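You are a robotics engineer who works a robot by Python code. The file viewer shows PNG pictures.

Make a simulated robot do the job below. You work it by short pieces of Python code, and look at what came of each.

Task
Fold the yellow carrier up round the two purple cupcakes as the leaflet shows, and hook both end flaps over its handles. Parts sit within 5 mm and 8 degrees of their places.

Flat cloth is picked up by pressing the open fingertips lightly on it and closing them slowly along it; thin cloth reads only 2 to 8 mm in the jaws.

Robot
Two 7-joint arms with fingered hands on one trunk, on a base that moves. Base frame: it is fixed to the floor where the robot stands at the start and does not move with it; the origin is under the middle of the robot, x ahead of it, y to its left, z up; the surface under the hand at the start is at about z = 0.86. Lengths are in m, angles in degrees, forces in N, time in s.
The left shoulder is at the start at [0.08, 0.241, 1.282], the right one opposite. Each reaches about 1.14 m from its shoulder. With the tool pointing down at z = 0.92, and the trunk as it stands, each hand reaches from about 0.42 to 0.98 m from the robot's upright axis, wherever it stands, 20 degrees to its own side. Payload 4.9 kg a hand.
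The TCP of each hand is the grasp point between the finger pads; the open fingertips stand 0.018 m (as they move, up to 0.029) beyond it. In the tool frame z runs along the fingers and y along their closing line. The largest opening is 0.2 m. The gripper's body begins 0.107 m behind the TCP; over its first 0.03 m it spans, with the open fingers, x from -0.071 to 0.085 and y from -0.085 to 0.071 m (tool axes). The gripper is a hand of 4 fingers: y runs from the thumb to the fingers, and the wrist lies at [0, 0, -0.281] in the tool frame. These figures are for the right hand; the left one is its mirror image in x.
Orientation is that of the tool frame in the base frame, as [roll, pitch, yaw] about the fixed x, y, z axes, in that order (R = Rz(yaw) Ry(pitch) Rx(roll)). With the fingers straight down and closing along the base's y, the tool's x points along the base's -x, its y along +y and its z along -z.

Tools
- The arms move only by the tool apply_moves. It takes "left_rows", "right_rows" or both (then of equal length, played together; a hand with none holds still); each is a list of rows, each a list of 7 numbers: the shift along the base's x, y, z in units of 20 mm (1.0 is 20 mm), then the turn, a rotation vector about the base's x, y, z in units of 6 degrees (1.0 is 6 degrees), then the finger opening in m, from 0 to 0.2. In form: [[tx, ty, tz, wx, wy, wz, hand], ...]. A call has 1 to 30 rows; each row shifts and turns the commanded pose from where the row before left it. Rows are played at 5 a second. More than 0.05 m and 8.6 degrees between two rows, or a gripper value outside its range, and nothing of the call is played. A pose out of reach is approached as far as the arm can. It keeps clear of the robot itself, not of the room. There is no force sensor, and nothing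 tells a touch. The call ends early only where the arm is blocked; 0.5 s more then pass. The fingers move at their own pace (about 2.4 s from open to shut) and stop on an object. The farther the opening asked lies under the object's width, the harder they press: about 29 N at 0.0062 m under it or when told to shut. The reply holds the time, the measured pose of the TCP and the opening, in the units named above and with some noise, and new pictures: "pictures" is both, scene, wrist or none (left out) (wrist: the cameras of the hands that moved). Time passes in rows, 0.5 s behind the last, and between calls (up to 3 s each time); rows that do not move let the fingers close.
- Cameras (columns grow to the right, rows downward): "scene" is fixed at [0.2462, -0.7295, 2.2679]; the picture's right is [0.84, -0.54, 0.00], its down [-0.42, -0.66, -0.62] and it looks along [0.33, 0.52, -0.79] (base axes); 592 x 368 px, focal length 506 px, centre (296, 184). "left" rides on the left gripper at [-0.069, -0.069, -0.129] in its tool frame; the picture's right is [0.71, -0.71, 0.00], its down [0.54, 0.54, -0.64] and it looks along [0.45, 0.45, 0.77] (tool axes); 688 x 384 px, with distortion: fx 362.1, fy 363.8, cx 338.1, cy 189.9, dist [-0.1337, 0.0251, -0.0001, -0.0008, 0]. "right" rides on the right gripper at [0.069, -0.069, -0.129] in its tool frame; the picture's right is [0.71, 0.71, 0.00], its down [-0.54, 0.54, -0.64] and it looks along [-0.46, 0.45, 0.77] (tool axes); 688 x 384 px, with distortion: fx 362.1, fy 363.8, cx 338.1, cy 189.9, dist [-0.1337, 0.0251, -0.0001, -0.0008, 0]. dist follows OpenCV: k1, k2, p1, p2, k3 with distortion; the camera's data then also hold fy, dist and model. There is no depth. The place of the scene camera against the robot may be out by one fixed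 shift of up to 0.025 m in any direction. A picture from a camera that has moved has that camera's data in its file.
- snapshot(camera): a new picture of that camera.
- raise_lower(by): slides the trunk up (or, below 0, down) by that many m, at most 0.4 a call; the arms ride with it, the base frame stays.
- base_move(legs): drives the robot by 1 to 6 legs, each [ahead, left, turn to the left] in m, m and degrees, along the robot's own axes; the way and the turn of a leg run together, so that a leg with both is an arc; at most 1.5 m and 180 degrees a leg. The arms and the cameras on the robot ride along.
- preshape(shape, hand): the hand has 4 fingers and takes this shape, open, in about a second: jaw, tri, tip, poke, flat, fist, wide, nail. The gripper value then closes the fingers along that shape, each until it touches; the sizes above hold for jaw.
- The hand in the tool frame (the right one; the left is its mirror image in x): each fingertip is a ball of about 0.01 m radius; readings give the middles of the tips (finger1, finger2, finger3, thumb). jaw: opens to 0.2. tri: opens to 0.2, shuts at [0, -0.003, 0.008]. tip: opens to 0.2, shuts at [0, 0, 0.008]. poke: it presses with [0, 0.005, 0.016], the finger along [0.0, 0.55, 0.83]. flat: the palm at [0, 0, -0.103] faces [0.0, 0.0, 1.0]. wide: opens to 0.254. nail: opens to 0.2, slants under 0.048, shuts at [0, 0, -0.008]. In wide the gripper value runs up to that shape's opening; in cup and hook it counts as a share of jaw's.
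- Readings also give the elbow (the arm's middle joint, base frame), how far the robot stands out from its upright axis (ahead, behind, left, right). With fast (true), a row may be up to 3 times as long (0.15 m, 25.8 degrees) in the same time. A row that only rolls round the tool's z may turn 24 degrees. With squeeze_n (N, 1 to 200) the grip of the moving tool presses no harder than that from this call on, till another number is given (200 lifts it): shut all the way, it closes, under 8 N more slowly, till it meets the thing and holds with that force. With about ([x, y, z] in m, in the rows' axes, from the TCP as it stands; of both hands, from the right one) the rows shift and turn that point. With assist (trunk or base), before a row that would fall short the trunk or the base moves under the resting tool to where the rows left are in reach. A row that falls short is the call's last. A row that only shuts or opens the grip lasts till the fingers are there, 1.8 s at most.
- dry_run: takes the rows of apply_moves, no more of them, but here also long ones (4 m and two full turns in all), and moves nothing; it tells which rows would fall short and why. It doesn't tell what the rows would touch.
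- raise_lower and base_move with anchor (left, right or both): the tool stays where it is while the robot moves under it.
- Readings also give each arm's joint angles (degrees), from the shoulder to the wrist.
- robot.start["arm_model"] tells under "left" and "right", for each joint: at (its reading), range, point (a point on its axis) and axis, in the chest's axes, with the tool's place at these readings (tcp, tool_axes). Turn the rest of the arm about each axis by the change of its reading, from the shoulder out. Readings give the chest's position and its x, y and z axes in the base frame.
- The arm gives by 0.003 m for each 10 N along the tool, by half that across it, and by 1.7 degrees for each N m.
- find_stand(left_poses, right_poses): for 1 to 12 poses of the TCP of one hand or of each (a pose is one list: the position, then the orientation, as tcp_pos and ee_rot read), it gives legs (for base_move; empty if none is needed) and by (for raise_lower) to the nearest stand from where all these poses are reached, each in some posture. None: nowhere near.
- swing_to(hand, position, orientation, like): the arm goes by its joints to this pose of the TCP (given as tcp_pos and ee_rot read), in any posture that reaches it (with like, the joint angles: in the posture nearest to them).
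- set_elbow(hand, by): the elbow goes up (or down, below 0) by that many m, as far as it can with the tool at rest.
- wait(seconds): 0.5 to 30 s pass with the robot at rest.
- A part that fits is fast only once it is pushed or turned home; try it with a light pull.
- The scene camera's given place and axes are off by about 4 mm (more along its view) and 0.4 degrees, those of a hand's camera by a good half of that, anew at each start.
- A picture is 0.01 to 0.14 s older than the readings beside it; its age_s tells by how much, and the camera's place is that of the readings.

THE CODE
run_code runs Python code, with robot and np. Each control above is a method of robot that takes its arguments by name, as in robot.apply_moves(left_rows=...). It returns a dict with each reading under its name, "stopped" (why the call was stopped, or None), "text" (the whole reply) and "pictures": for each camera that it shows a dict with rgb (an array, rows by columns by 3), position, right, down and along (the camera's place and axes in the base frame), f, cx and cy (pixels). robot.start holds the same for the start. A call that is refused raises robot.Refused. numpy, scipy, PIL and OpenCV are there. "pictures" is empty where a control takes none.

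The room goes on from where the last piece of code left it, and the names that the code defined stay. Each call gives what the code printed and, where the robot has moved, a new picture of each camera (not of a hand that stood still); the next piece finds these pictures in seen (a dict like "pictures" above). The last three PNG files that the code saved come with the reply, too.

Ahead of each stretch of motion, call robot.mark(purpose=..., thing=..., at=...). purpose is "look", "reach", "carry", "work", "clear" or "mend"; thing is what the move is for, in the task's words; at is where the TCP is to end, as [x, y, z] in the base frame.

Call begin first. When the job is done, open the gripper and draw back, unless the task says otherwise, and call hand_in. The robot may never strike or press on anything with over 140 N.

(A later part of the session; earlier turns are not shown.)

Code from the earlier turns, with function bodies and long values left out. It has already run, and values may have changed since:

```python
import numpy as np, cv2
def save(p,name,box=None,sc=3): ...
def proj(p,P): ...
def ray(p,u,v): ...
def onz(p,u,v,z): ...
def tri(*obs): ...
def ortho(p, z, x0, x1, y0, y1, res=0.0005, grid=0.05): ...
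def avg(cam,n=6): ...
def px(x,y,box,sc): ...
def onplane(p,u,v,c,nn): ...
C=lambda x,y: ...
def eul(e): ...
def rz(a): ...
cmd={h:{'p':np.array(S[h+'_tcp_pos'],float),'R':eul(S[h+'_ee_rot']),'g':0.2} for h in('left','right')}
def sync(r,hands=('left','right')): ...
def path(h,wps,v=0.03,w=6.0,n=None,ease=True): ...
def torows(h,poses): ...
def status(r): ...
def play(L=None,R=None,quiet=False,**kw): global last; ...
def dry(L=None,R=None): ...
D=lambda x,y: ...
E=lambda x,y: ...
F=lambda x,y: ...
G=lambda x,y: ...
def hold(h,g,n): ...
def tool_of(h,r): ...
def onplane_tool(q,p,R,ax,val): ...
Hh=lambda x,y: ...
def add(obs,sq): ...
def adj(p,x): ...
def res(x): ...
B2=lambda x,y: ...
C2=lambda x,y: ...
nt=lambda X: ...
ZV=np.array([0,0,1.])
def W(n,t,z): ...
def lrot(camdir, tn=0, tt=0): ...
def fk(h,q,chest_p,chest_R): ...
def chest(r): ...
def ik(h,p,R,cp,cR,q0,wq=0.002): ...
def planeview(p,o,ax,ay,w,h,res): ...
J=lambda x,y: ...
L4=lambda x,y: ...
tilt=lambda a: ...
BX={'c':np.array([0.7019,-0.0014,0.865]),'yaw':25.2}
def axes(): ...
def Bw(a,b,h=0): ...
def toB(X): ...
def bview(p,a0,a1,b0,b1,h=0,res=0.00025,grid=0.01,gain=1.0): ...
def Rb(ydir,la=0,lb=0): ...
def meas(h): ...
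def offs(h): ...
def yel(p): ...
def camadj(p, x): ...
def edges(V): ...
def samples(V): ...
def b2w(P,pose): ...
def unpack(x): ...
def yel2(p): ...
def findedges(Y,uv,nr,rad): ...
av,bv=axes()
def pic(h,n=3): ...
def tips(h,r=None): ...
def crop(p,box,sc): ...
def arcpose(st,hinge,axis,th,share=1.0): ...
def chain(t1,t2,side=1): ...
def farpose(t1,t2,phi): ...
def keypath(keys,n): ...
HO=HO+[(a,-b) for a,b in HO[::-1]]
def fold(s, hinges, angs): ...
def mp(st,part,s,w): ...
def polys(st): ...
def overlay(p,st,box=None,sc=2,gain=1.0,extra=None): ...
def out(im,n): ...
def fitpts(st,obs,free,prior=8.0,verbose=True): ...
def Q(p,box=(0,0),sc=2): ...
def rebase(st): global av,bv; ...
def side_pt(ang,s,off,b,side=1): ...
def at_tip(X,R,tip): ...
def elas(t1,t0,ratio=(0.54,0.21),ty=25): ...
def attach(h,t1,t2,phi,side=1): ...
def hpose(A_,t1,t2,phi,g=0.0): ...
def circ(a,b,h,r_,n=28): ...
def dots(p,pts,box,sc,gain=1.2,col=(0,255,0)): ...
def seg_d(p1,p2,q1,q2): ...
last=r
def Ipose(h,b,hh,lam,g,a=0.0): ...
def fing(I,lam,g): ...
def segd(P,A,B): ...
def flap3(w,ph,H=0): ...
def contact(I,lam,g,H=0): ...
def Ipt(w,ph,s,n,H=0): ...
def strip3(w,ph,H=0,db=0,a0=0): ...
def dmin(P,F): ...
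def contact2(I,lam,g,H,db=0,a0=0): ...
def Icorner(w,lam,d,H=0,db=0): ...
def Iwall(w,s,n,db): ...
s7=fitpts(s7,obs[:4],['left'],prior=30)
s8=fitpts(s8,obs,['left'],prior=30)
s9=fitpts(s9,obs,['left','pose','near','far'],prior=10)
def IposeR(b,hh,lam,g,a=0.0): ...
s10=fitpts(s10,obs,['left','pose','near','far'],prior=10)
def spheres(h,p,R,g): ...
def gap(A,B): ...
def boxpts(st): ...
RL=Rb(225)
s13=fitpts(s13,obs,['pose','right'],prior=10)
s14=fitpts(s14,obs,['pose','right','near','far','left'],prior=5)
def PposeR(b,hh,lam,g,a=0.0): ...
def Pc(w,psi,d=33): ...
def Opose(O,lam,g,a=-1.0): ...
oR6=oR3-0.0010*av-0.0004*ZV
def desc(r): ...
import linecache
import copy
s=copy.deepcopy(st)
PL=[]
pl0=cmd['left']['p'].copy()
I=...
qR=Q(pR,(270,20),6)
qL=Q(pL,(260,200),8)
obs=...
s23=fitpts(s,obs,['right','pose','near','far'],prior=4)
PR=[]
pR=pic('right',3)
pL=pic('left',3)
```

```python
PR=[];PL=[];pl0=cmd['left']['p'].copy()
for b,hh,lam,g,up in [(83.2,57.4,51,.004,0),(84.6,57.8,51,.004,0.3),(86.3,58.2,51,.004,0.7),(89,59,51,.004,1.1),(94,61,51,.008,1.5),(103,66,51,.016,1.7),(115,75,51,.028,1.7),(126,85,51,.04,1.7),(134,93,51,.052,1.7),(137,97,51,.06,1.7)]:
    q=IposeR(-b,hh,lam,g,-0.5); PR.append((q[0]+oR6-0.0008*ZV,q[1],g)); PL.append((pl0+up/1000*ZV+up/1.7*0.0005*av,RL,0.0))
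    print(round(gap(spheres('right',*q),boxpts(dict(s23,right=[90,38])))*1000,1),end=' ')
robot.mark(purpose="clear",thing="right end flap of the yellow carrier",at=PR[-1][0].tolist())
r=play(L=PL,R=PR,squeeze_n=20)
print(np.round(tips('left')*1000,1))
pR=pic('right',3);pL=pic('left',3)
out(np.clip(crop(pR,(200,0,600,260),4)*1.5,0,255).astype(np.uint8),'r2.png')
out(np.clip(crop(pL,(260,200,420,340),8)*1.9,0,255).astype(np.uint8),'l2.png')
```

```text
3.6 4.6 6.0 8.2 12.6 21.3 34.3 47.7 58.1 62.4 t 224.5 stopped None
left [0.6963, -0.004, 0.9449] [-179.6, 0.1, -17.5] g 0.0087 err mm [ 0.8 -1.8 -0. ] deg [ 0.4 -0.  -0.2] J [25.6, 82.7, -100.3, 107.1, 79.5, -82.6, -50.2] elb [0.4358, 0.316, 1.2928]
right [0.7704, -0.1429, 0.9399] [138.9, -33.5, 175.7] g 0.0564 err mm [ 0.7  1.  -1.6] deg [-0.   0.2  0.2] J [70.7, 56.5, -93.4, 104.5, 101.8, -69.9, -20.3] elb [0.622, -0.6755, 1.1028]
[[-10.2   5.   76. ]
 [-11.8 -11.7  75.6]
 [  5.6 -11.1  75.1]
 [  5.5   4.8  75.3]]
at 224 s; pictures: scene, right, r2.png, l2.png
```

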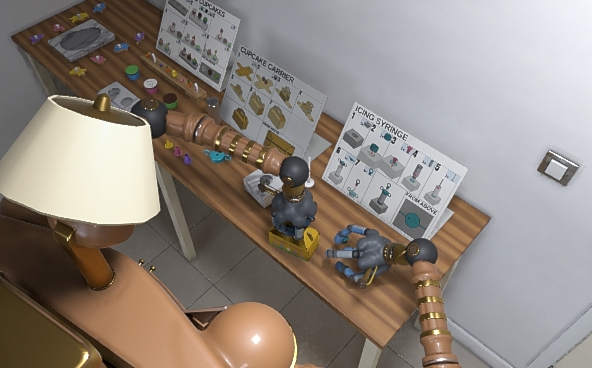

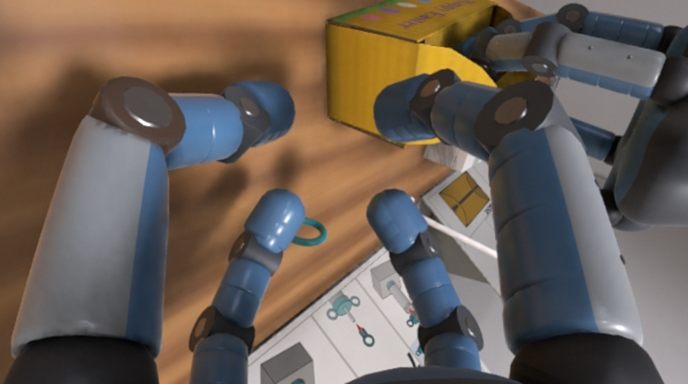

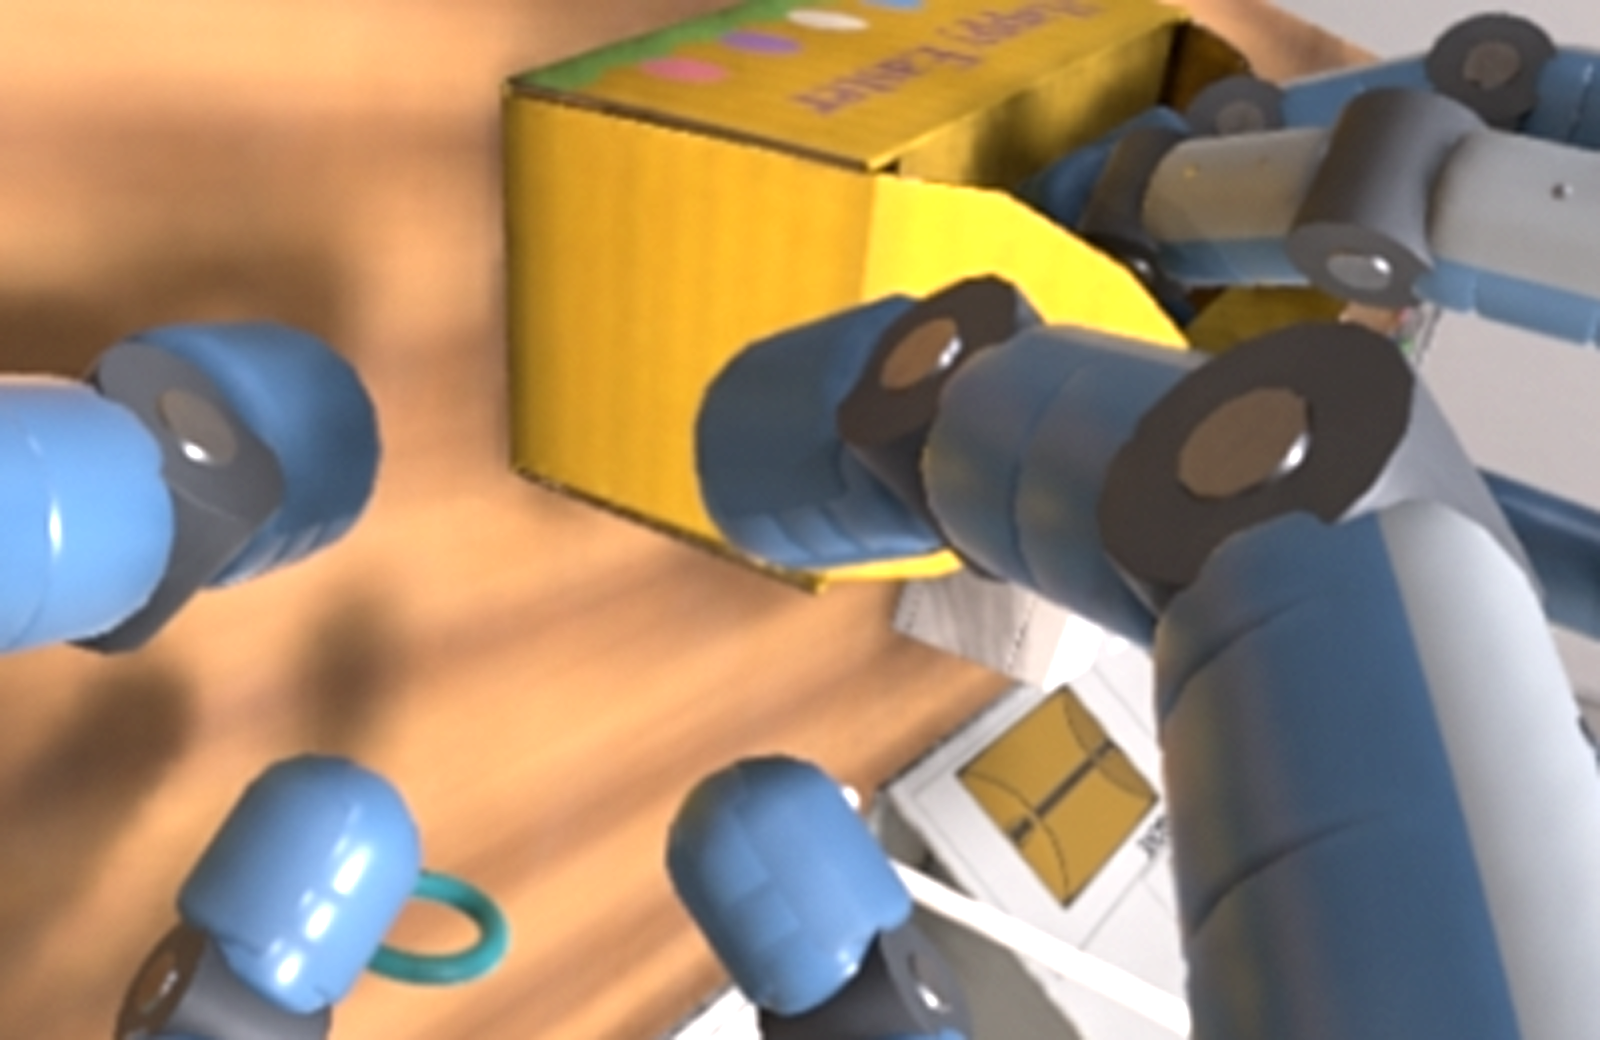

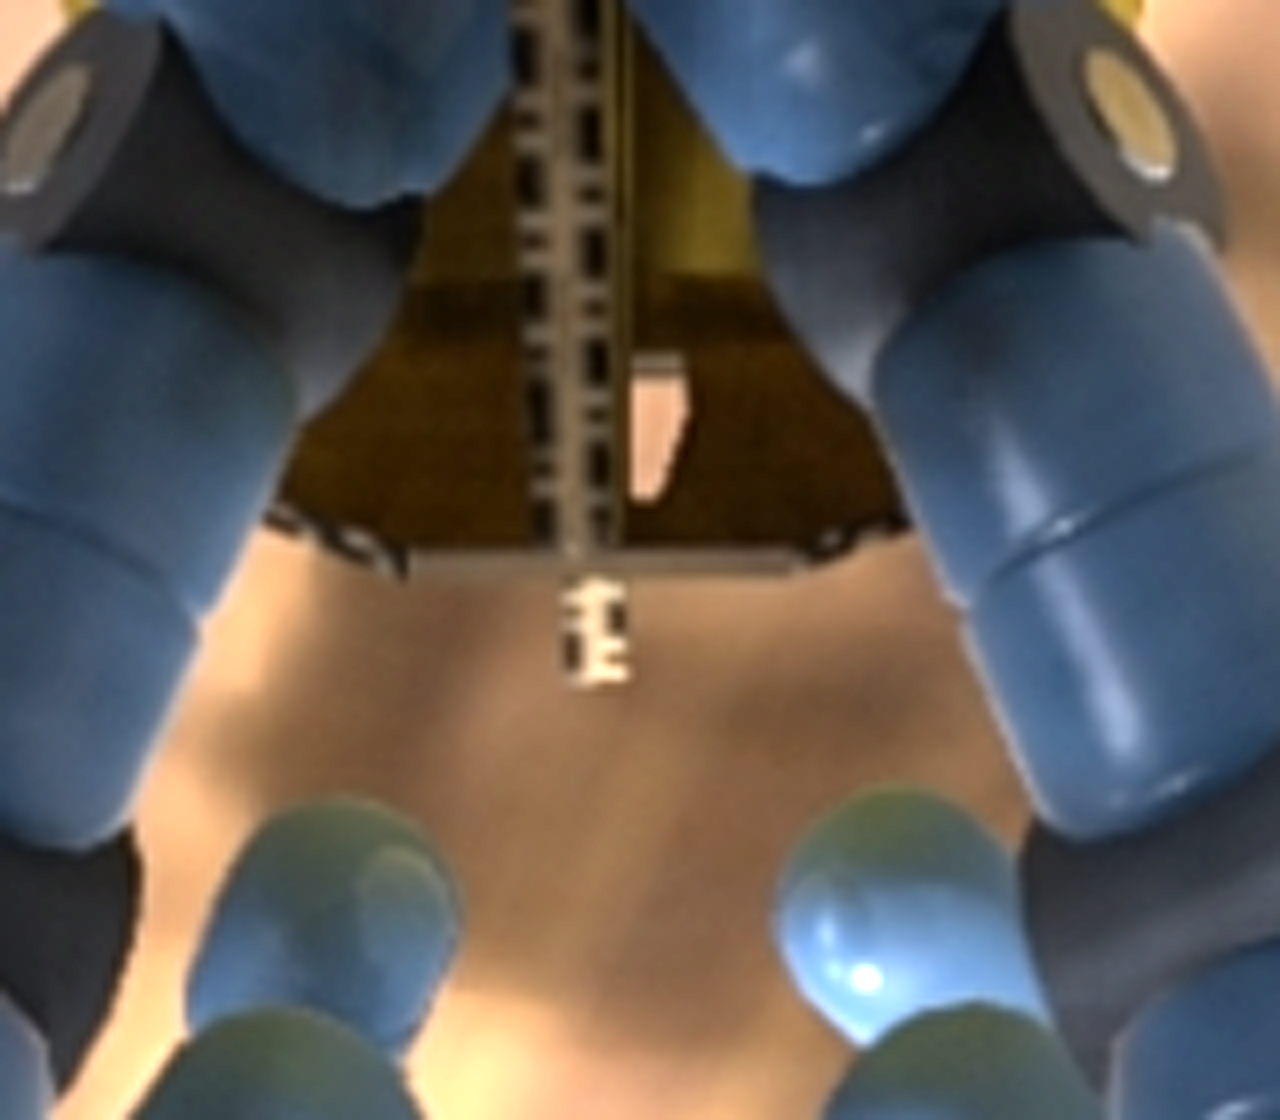

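```python
sF=copy.deepcopy(s23); sF['right']=[92.5,30]; sF['left']=[90,39]; sF['far']=[90,91.5,-91.5]; sF['near']=[90,91.5,-91.5]
def flapsurf(st,sd):
    P=[]
    for s_ in np.arange(137,187.1,1.0):
        hw=np.interp(s_,[137,154.9,174.9,186.9],[34.2,32.1,22,11])
        for w_ in np.linspace(-hw,hw,25): P.append(mp(st,sd,s_,w_))
    return np.c_[np.array(P),np.full(len(P),0.0009)]
FL,FR=flapsurf(sF,'left'),flapsurf(sF,'right')
p0=np.array(last['left_tcp_pos']); print(toB(p0)*1000)
for g in(0.008,0.024,0.03,0.04):
    print(g,[(z,round(gap(spheres('left',p0+ZV*z/1000,RL,g),FL)*1000,1),round(gap(spheres('left',p0+ZV*z/1000,RL,g),FR)*1000,1)) for z in(0,10,20,30,40)])
```

```text
[-1.93817406 -2.96567104 82.29822952]
0.008 [(0, np.float64(8.1), np.float64(3.2)), (10, np.float64(8.5), np.float64(3.7)), (20, np.float64(11.1), np.float64(5.6)), (30, np.float64(16.8), np.float64(11.2)), (40, np.float64(22.9), np.float64(16.6))]
0.024 [(0, np.float64(7.6), np.float64(2.3)), (10, np.float64(7.6), np.float64(2.6)), (20, np.float64(10.5), np.float64(6.1)), (30, np.float64(14.9), np.float64(9.1)), (40, np.float64(18.5), np.float64(12.1))]
0.03 [(0, np.float64(6.9), np.float64(1.4)), (10, np.float64(7.5), np.float64(2.4)), (20, np.float64(10.7), np.float64(6.5)), (30, np.float64(14.2), np.float64(8.8)), (40, np.float64(16.9), np.float64(10.7))]
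0.04 [(0, np.float64(6.0), np.float64(0.7)), (10, np.float64(7.5), np.float64(2.6)), (20, np.float64(11.2), np.float64(6.1)), (30, np.float64(12.8), np.float64(8.0)), (40, np.float64(14.9), np.float64(9.1))]
at 224 s; pictures: none, as the robot has not moved
```

```python
pl0=cmd['left']['p'].copy()
PL=[(pl0,RL,0.026),(pl0+0.0008*bv,RL,0.026)]+[(pl0+0.001*bv+ZV*z/1000,RL,g) for z,g in[(2,.026),(7,.026),(15,.028),(26,.032),(39,.04),(52,.055),(62,.07),(68,.085),(70,.09)]]
robot.mark(purpose="clear",thing="handles of the yellow carrier",at=PL[-1][0].tolist())
r=play(L=PL,squeeze_n=20)
pR=pic('right',3);pL=pic('left',3);pS=pic('scene',3)
out(np.clip(crop(pL,(200,0,480,300),4)*1.5,0,255).astype(np.uint8),'l2.png')
out(np.clip(crop(pR,(280,0,620,200),4)*1.4,0,255).astype(np.uint8),'r2.png')
save(pS,'s.png',(245,200,345,280),12)
```

```text
t 228.0 stopped None
left [0.6944, -0.0034, 1.0147] [-180.0, 0.2, -17.5] g 0.0808 err mm [-0.6 -2.1 -0.2] deg [ 0.1  0.2 -0.2] J [26.2, 87.3, -94.7, 109.1, 85.7, -86.6, -49.9] elb [0.4342, 0.3195, 1.3252]
right [0.7704, -0.1427, 0.9398] [138.9, -33.5, 175.7] g 0.0593 err mm [ 0.7  1.2 -1.7] deg [-0.   0.2  0.2] J [70.6, 56.8, -93.2, 104.8, 102.0, -70.0, -19.9] elb [0.6282, -0.6714, 1.1017]
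at 228 s; pictures: scene, right, left, l2.png, r2.png, s.png
```

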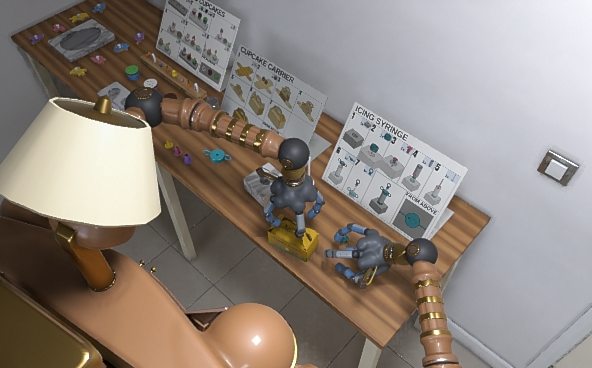

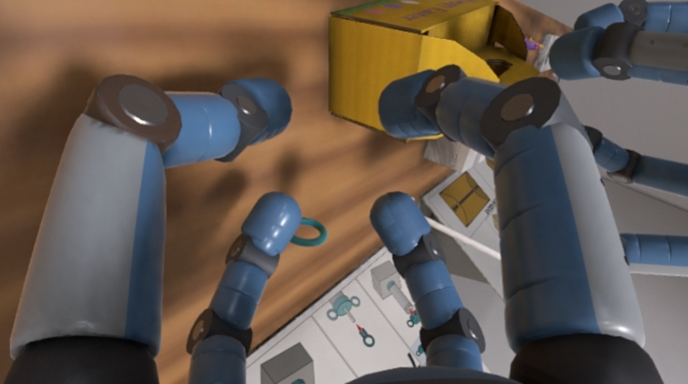

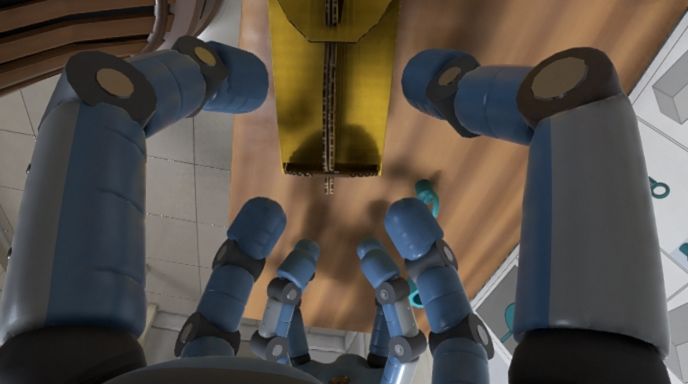

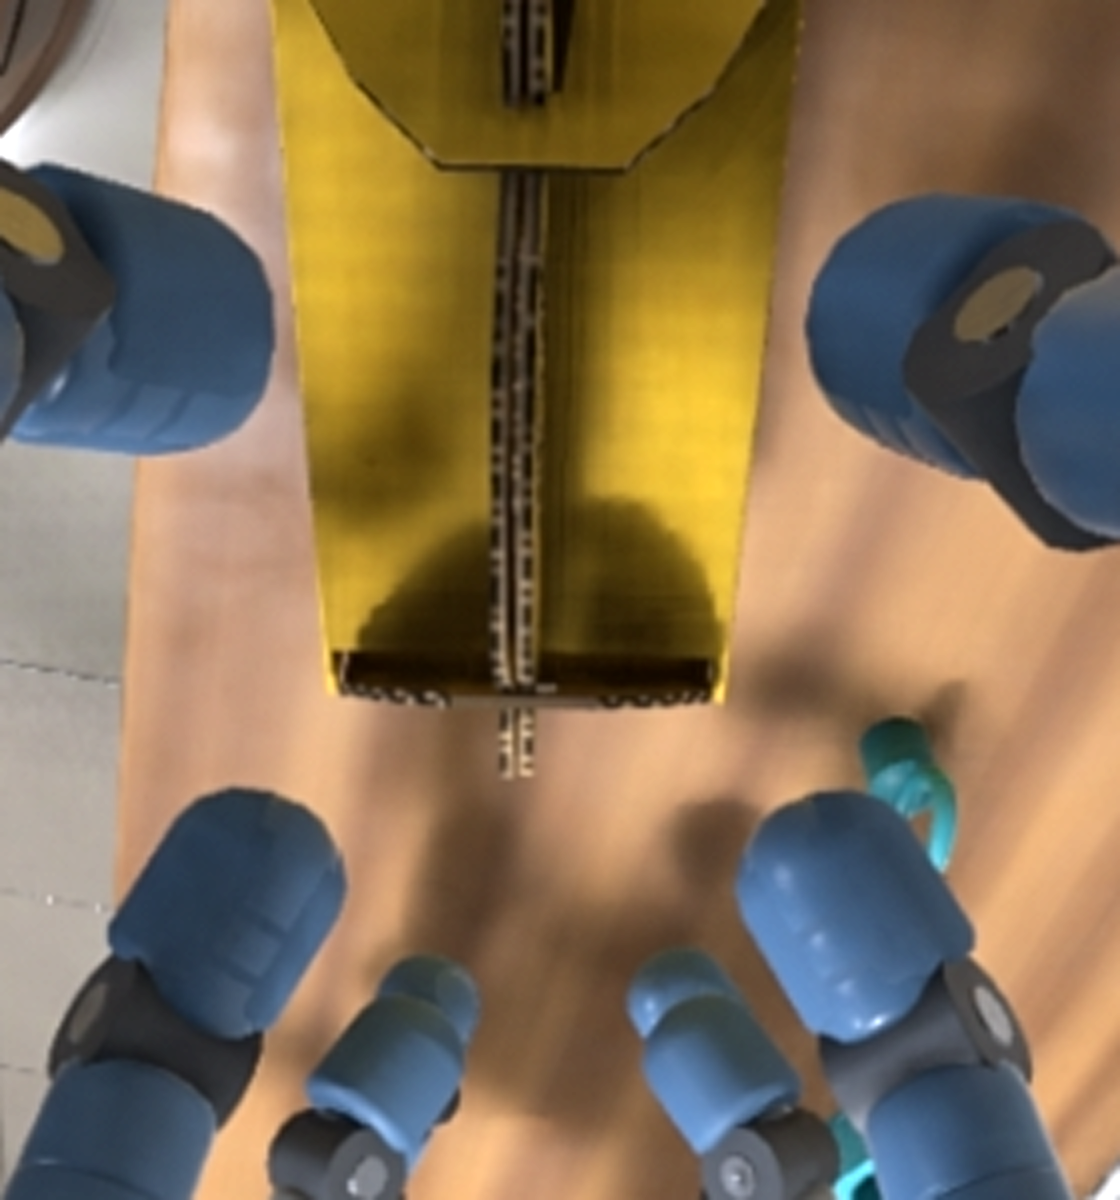

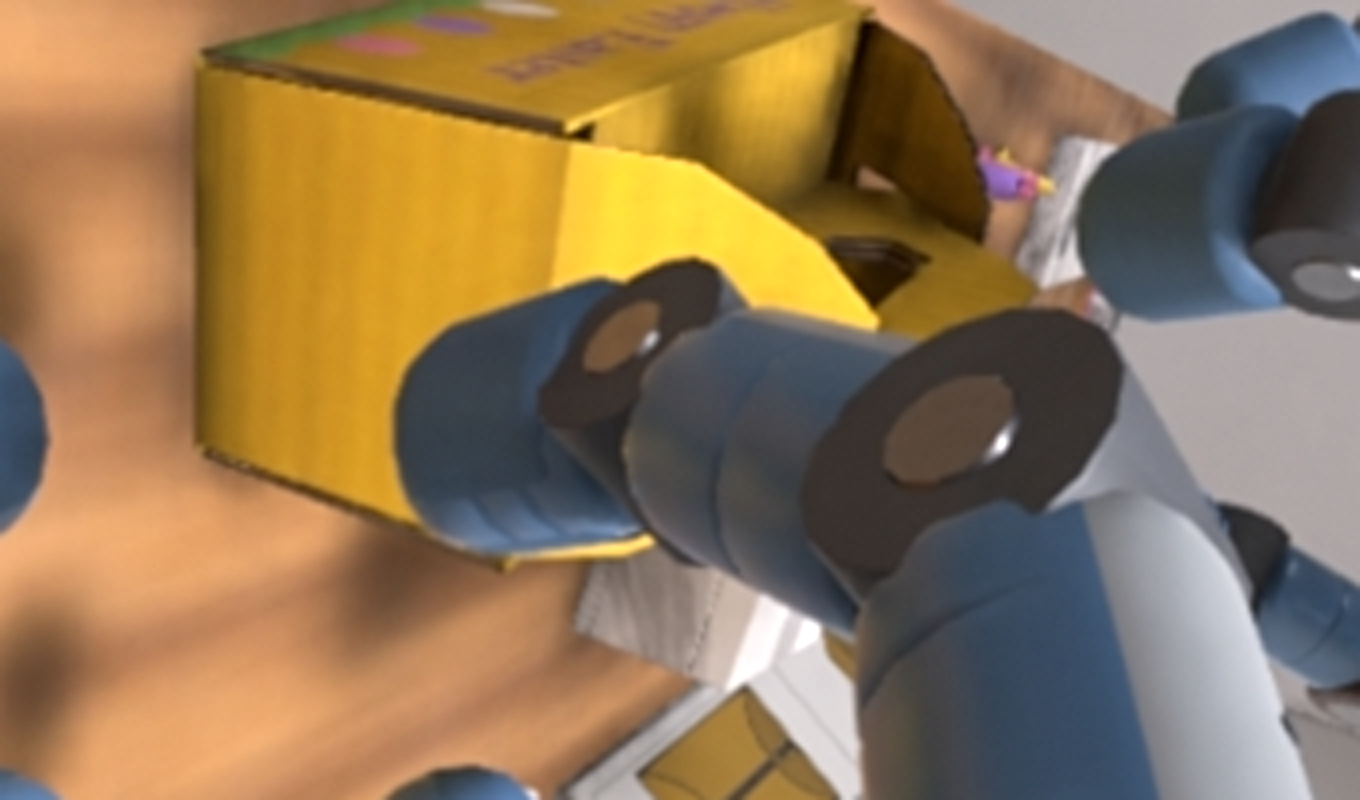

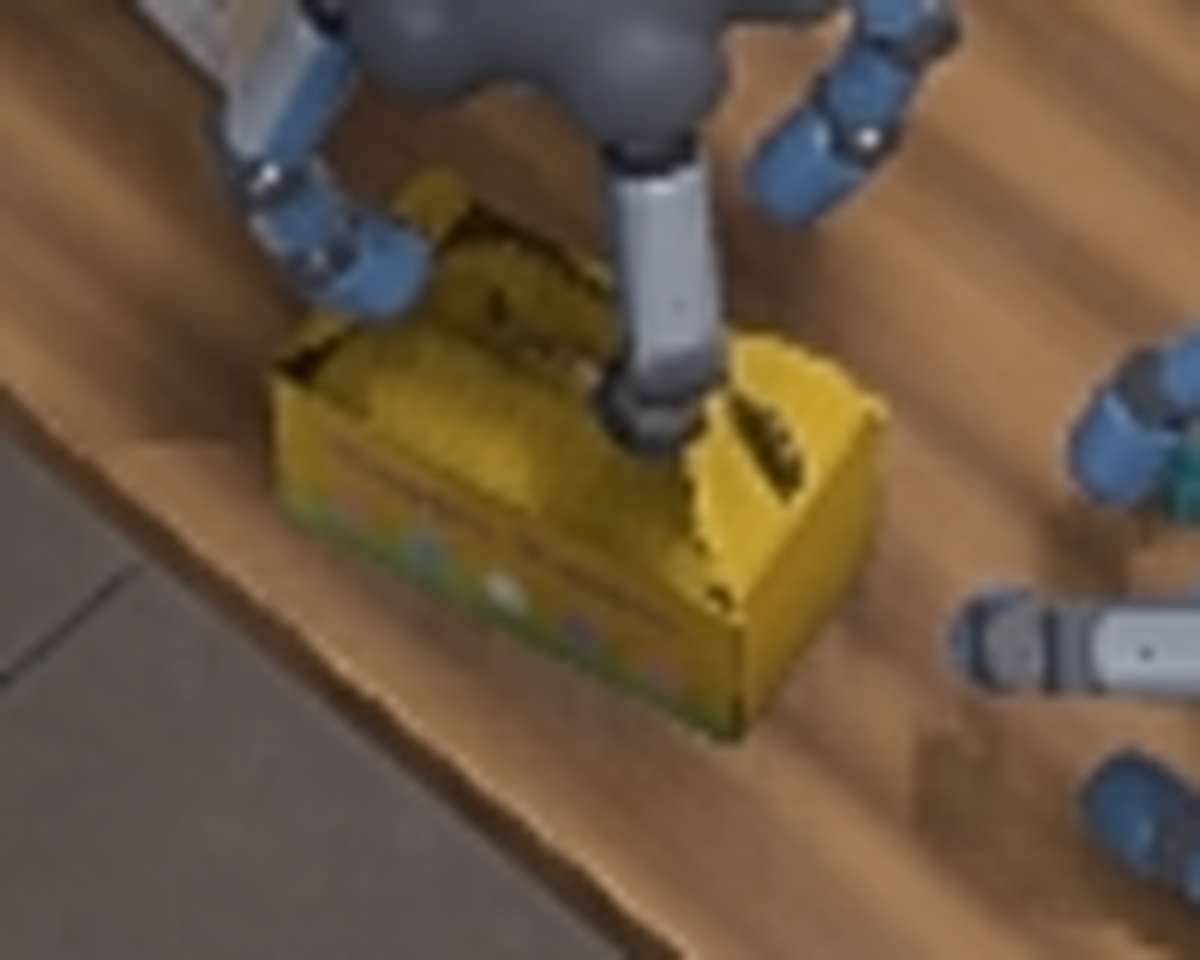

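```python
pR=pic('right',5);pL=pic('left',5);pS=pic('scene',5)
qR=Q(pR,(280,0),4); qL=Q(pL,(200,0),4); qS=Q(pS,(245,200),12)
obs=[(qR(566,127),'near',102,-70),(qR(203,57),'near',35.5,-70),(qR(203,450),'far',35.5,-70),(qR(503,567),'far',102,-70),(qR(870,12),'near',102,70),
(qR(572,142),'right',137,-34.2),(qR(700,163),'right',154.9,-32.1),(qR(820,241),'right',174.9,-22),(qR(880,321),'right',186.9,-11),
(qR(932,62),'left',154.9,-32.1),(qR(976,140),'left',174.9,-22),(qR(990,202),'left',186.9,-11),(qR(982,243),'left',186.9,11),
(qL(332,695),'near',102,-70),(qL(722,703),'far',102,-70),(qL(337,652),'near',102,-60),(qL(722,658),'far',102,-60),
(qL(450,701),'right',186.9,-11),(qL(597,703),'right',186.9,11),(qL(506,778),'near',174.5,-57.8),(qL(527,777),'far',174.5,-57.8),
(qL(441,166),'left',186.9,-11),(qL(626,169),'left',186.9,11),(qL(514,106),'near',173.4,45.5),(qL(538,106),'far',173.4,45.5),(qL(560,90),'left',177,3.3),(qL(357,76),'left',174.9,-22),(qL(718,80),'left',174.9,22)]
sG=copy.deepcopy(sF); sG['pose']=[-2,0,0.3]
sG=fitpts(sG,obs,['pose','far','near','left','right'],prior=6)
for sd in('left','right'): print(sd,[(toB(mp(sG,sd,x,0))*1000).round(1) for x in(71,137,177,187)])
for sd in('near','far'): print(sd,[(toB(mp(sG,sd,*v))*1000).round(1) for v in [(102,0),(137,0)]+HO[10:13]])
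out(overlay(pL,sG,(240,0,430,210),6,1.5),'l1.png')
out(overlay(pR,sG,(310,0,570,160),6,1.4),'r1.png')
out(np.clip(crop(pR,(420,150,520,250),11)*1.3,0,255).astype(np.uint8),'r2.png')
```

```text
{'pose': [-3.8, 0.8, -1.6], 'far': [90.0, 91.1, -91.1], 'near': [89.4, 91.1, -92.4], 'left': [91.3, 34.7], 'right': [95.0, 26.7]} res [ 0.8  0.8  0.8  1.   1.6  1.1  0.9  0.4  0.   2.5  1.7  2.  18.7  0.6
  1.2  2.4  0.2  0.2  0.2  0.3  0.2  1.8  1.3  0.2  0.2  0.9  0.8  1.3]
left [array([-1.8, 71.7, -0.9]), array([-1.9, 70.2, 65.1]), array([-2.5, 46.7, 97.4]), array([ -2.7,  40.9, 105.5])]
right [array([ -5.8, -70.2,  -0.9]), array([ -5.7, -64.4,  64.8]), array([ -5.1, -43.4,  98.9]), array([ -4.9, -38.1, 107.4])]
near [array([-40.1,   1.8,  65.6]), array([-5.1,  0.8, 65.3]), array([ -7.4, -43.6,  95.9]), array([ -7.6, -44.6, 101.7]), array([ -8. , -56.9, 102.8])]
far [array([31.7, -0.2, 65.6]), array([-3.3,  0.8, 64.9]), array([ -4.6, -43.7,  95.5]), array([ -4.6, -44.7, 101.3]), array([ -4.9, -57. , 102.4])]
at 228 s; pictures: l1.png, r1.png, r2.png
```

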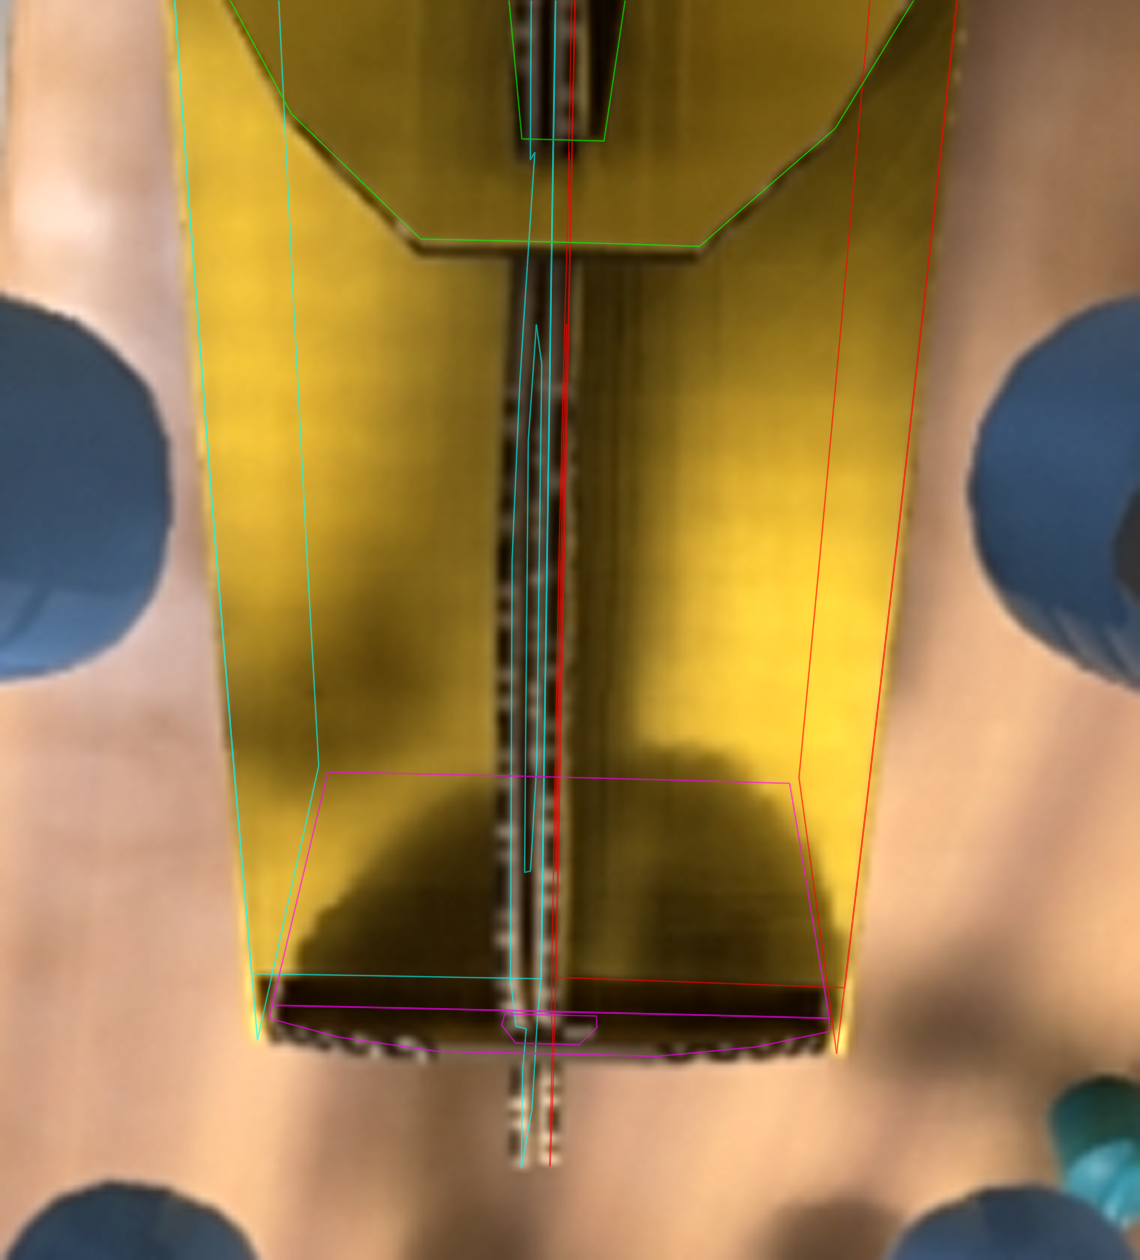

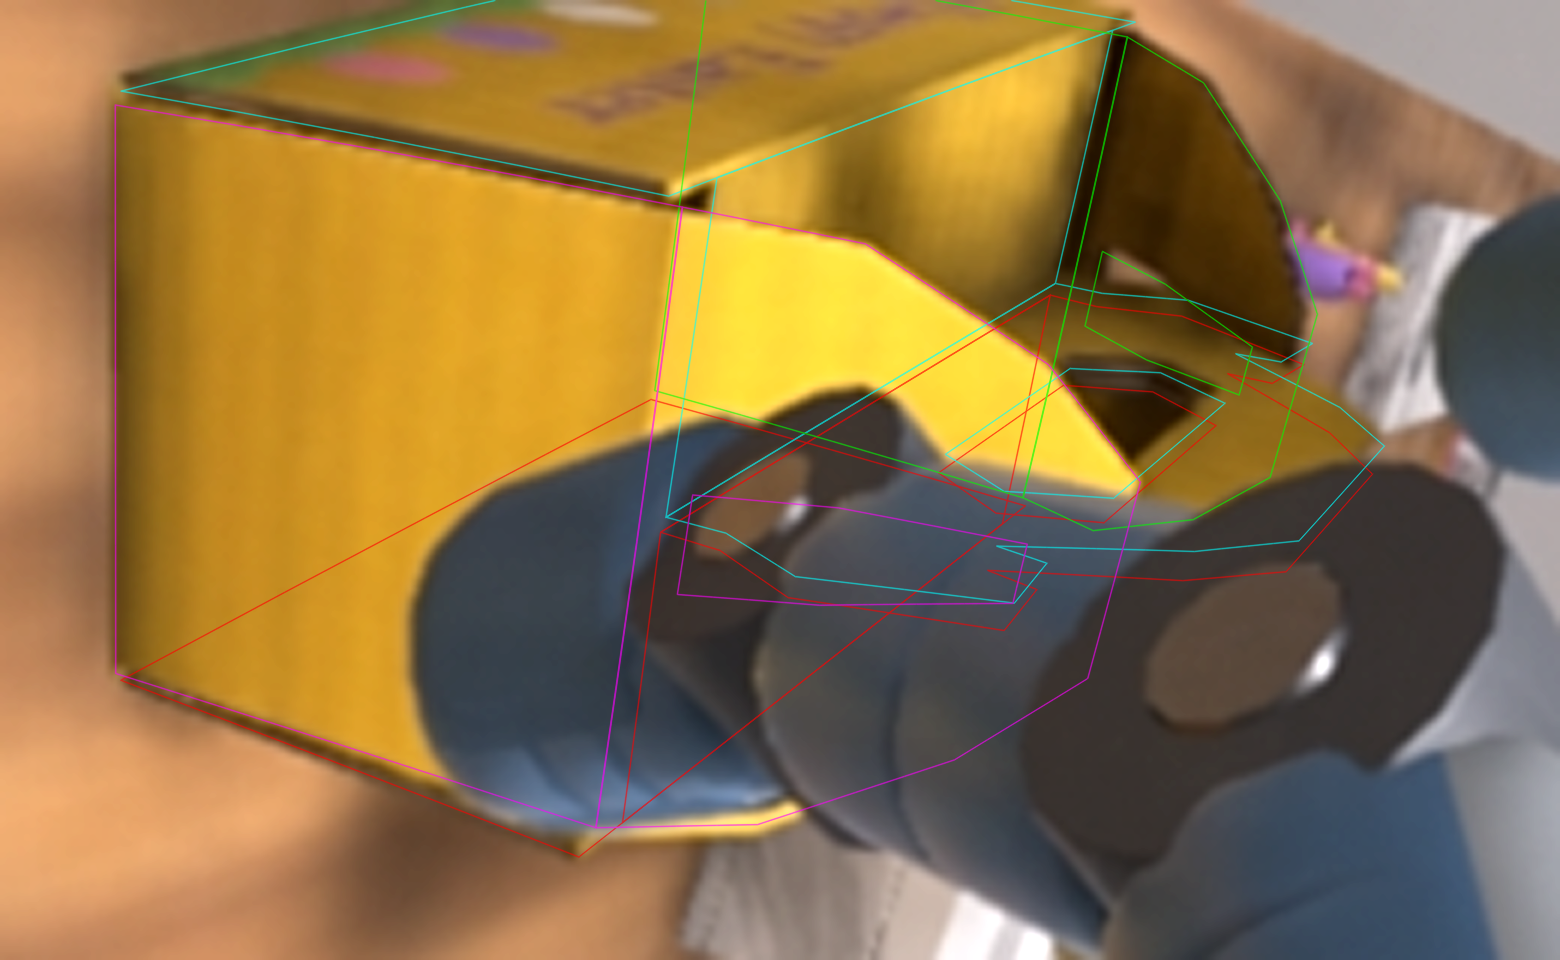

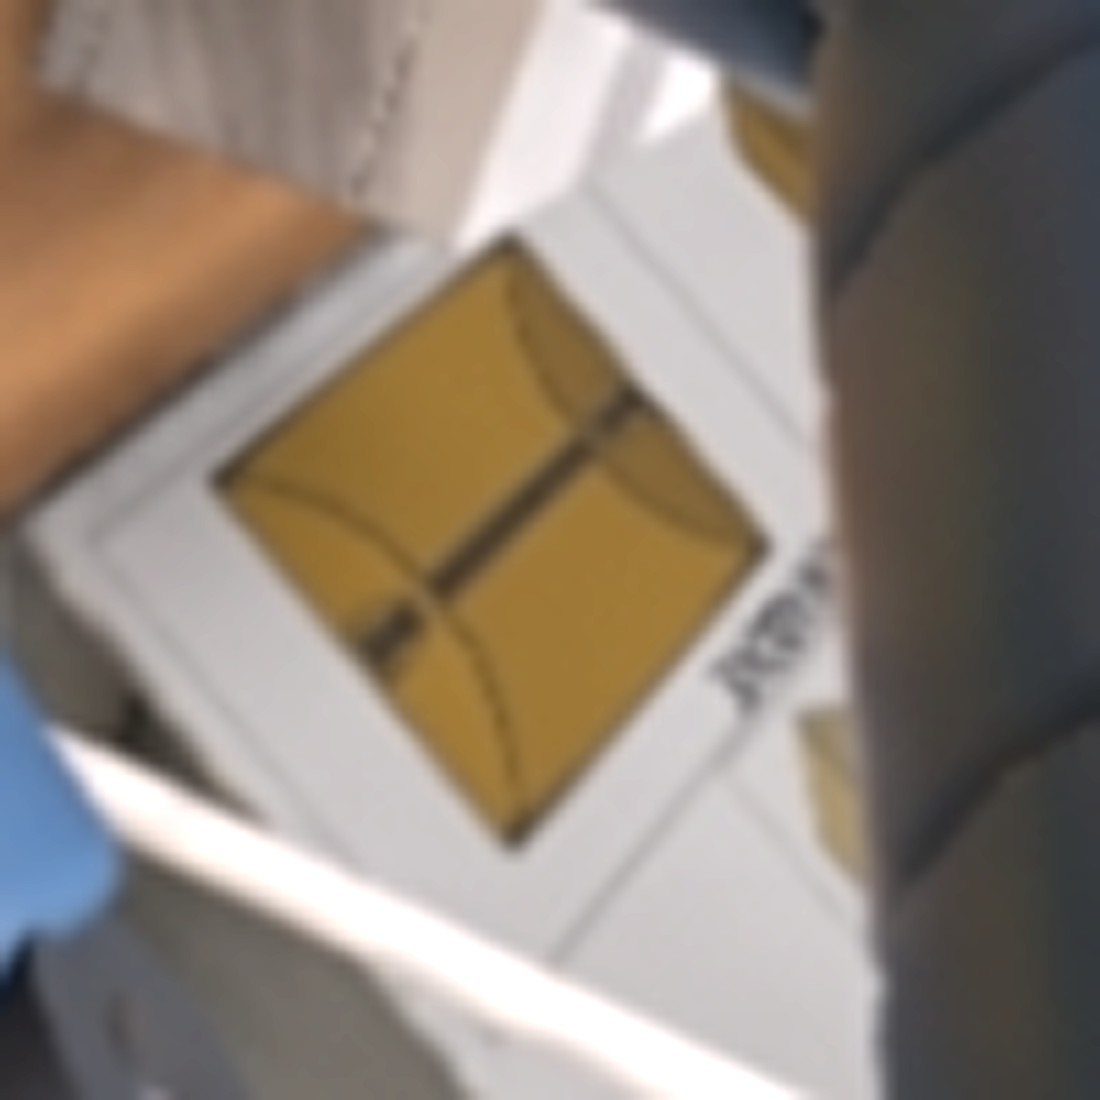

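```python
def undist(p,u,v):
    X=onz(p,u,v,0.0) ; return X
src=np.array([(512,238),(768,548),(515,850),(215,483)],float)
uv=np.array([px(x,y,(420,150),11) for x,y in src],float)
print(uv, [k for k in pR.keys()])
K=np.array([[362.1,0,338.1],[0,363.8,189.9],[0,0,1]]); D=np.array([-0.1337,0.0251,-0.0001,-0.0008,0])
n=cv2.undistortPoints(uv.reshape(-1,1,2),K,D).reshape(-1,2)
dst=np.array([(71.5,-36),(71.5,36),(-71.5,36),(-71.5,-36)],float)
Hm=cv2.getPerspectiveTransform(dst.astype(np.float32),n.astype(np.float32))
bb,aa=np.meshgrid(np.linspace(-90,90,1441),np.linspace(-50,50,801))
P=cv2.perspectiveTransform(np.dstack([bb,aa]).reshape(-1,1,2),Hm).reshape(-1,2)
U=cv2.projectPoints(np.c_[P,np.ones(len(P))],np.zeros(3),np.zeros(3),K,D)[0].reshape(801,1441,2).astype(np.float32)
pR9=avg('right',9)
im=cv2.remap(np.asarray(pR9['rgb']).astype(np.float32),U[...,0],U[...,1],cv2.INTER_CUBIC)
im=np.clip(im*1.4,0,255).astype(np.uint8)
for b in range(-70,71,10): cv2.line(im,(int((b+90)*8),740),(int((b+90)*8),770),(255,0,0),1); cv2.putText(im,str(b),(int((b+90)*8)-15,790),0,0.5,(255,0,0))
out(im,'r2.png')
g_=im.astype(float).sum(2)
for a0 in(-8,-6,6,8):
    row=g_[int((a0+50)*8)-4:int((a0+50)*8)+4].mean(0); b_=bb[0]
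    print(a0,[round(b_[m][row[m].argmin()],1) for m in((b_>-55)&(b_<-25),(b_>25)&(b_<55),(b_>-80)&(b_<-62),(b_>62)&(b_<80))])
```

```text
[[466.09090909 171.18181818]
 [489.36363636 199.36363636]
 [466.36363636 226.81818182]
 [439.09090909 193.45454545]] ['position', 'right', 'down', 'along', 'f', 'cx', 'cy', 'fy', 'dist', 'model', 'age_s', 'rgb']
-8 [np.float64(-40.2), np.float64(42.9), np.float64(-67.8), np.float64(66.2)]
-6 [np.float64(-39.8), np.float64(43.8), np.float64(-67.6), np.float64(64.9)]
6 [np.float64(-40.1), np.float64(42.9), np.float64(-68.9), np.float64(68.1)]
8 [np.float64(-39.9), np.float64(43.1), np.float64(-68.8), np.float64(67.9)]
at 228 s; pictures: r2.png
```

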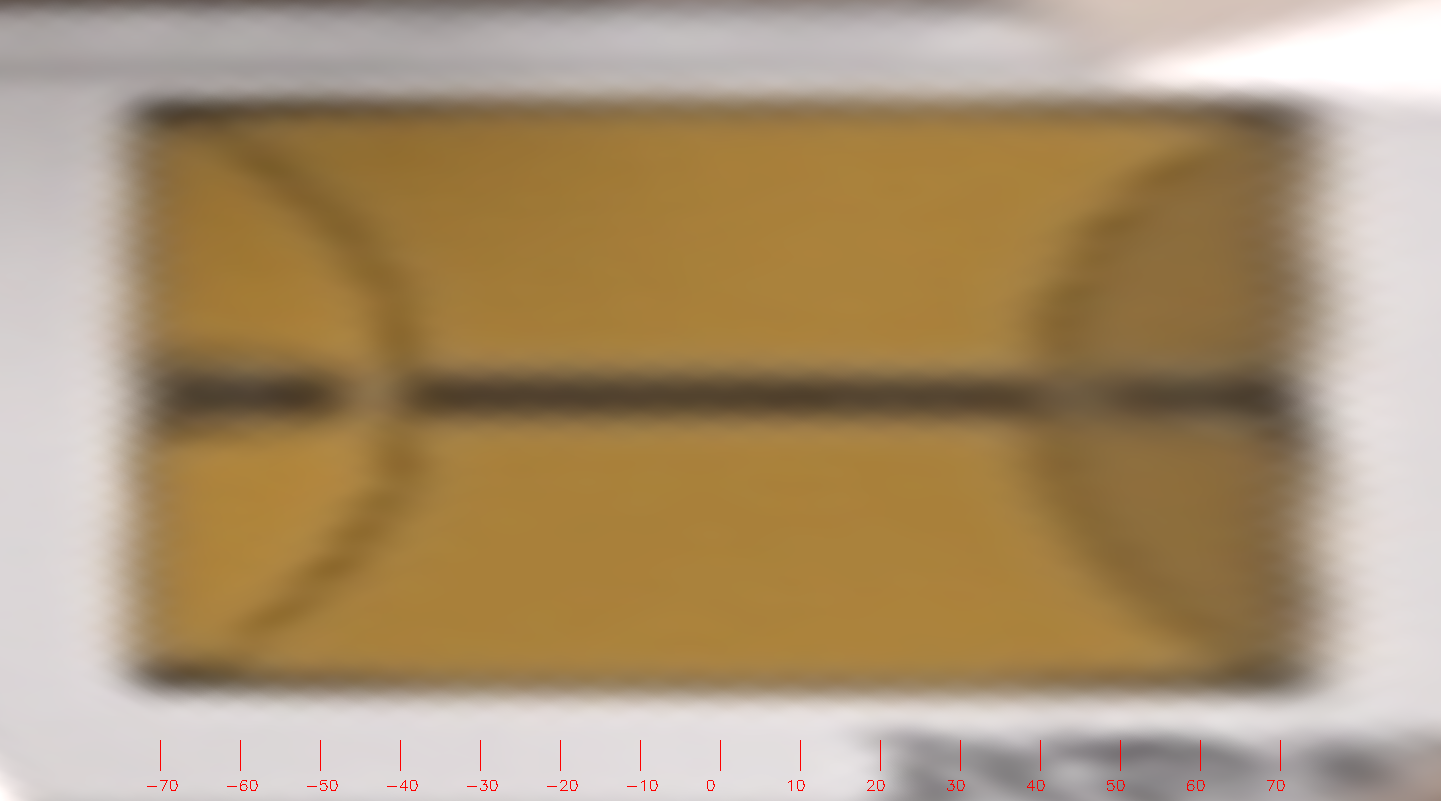

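```python
st=sG
tipB=toB(mp(st,'right',186.9,0))*1000; print(tipB)
errL=np.array(last['left_tcp_pos'])-cmd['left']['p']; print(toB(BX['c']+errL)*1000)
c0=toB(cmd['left']['p'])*1000; print(c0)
oL8=0.0008*av+0.0006*bv
tg=np.array([tipB[0],tipB[1]-0.5-12.7,131.0])
PL=[]
for f,hh,g in[(0.06,151.5,.075),(0.22,150.5,.06),(0.45,148.5,.045),(0.7,145,.03),(0.89,140,.016),(0.98,135,.016),(1,131.8,.016),(1,131,.016)]:
    xy=c0[:2]+f*(tg[:2]-c0[:2]); p=Bw(xy[0]/1000,xy[1]/1000,hh/1000); PL.append((p+f*oL8,RL,g))
    S=spheres('left',p,RL,g)
    print(np.round(xy,1),hh,'box',round(gap(S,boxpts(st))*1000,1),'hands',round(gap(S,spheres('right',cmd['right']['p'],cmd['right']['R'],0.06))*1000))
r=dry(PL,None)
if r['text'].startswith('every row'):
    robot.mark(purpose="reach",thing="right end flap: its tip, to press it home in the notch",at=PL[-1][0].tolist())
    r=play(L=PL,squeeze_n=20)
    print(np.round(tips('left')*1000,1))
    pR=pic('right',3);pL=pic('left',3)
    out(overlay(pL,st,(230,0,450,260),5,1.6),'l1.png')
    out(overlay(pR,st,(310,0,640,160),5,1.4),'r1.png')
```

```text
[ -4.92283861 -38.15894632 107.28007444]
[-1.54141571 -1.55113476 -0.20177048]
[-1.800000e+00 -1.665669e-14  1.523000e+02]
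[-2.  -3.1] 151.5 box 26.6 hands 83
[ -2.5 -11.3] 150.5 box 20.9 hands 79
[ -3.2 -23.1] 148.5 box 15.9 hands 72
[ -4. -36.] 145 box 9.9 hands 63
[ -4.6 -45.7] 140 box 8.1 hands 56
[ -4.9 -50.3] 135 box 7.0 hands 50
[ -4.9 -51.4] 131.8 box 5.1 hands 48
[ -4.9 -51.4] 131 box 4.3 hands 47
every row is in reach
left fingertips at the last pose, as now bent (base frame): [[0.667, -0.033, 0.984], [0.701, -0.098, 0.984], [0.766, -0.064, 0.984], [0.732, 0.002, 0.984]]
t 230.2 stopped None
left [0.7163, -0.0494, 0.993] [-180.0, 0.2, -17.5] g 0.019 err mm [-0.3 -2.1 -0.6] deg [ 0.1  0.2 -0.2] J [19.8, 85.0, -95.8, 104.6, 83.5, -85.7, -47.8] elb [0.4703, 0.2831, 1.3106]
right [0.7703, -0.1427, 0.9398] [138.9, -33.5, 175.7] g 0.0593 err mm [ 0.6  1.2 -1.7] deg [-0.   0.2  0.2] J [70.6, 56.5, -93.5, 104.5, 101.7, -69.9, -20.3] elb [0.6233, -0.6737, 1.1072]
[[-12.7 -45.3 127.7]
 [-12.8 -59.3 127.8]
 [  2.5 -59.3 127.2]
 [  2.5 -44.9 126.4]]
at 230 s; pictures: scene, left, l1.png, r1.png
```

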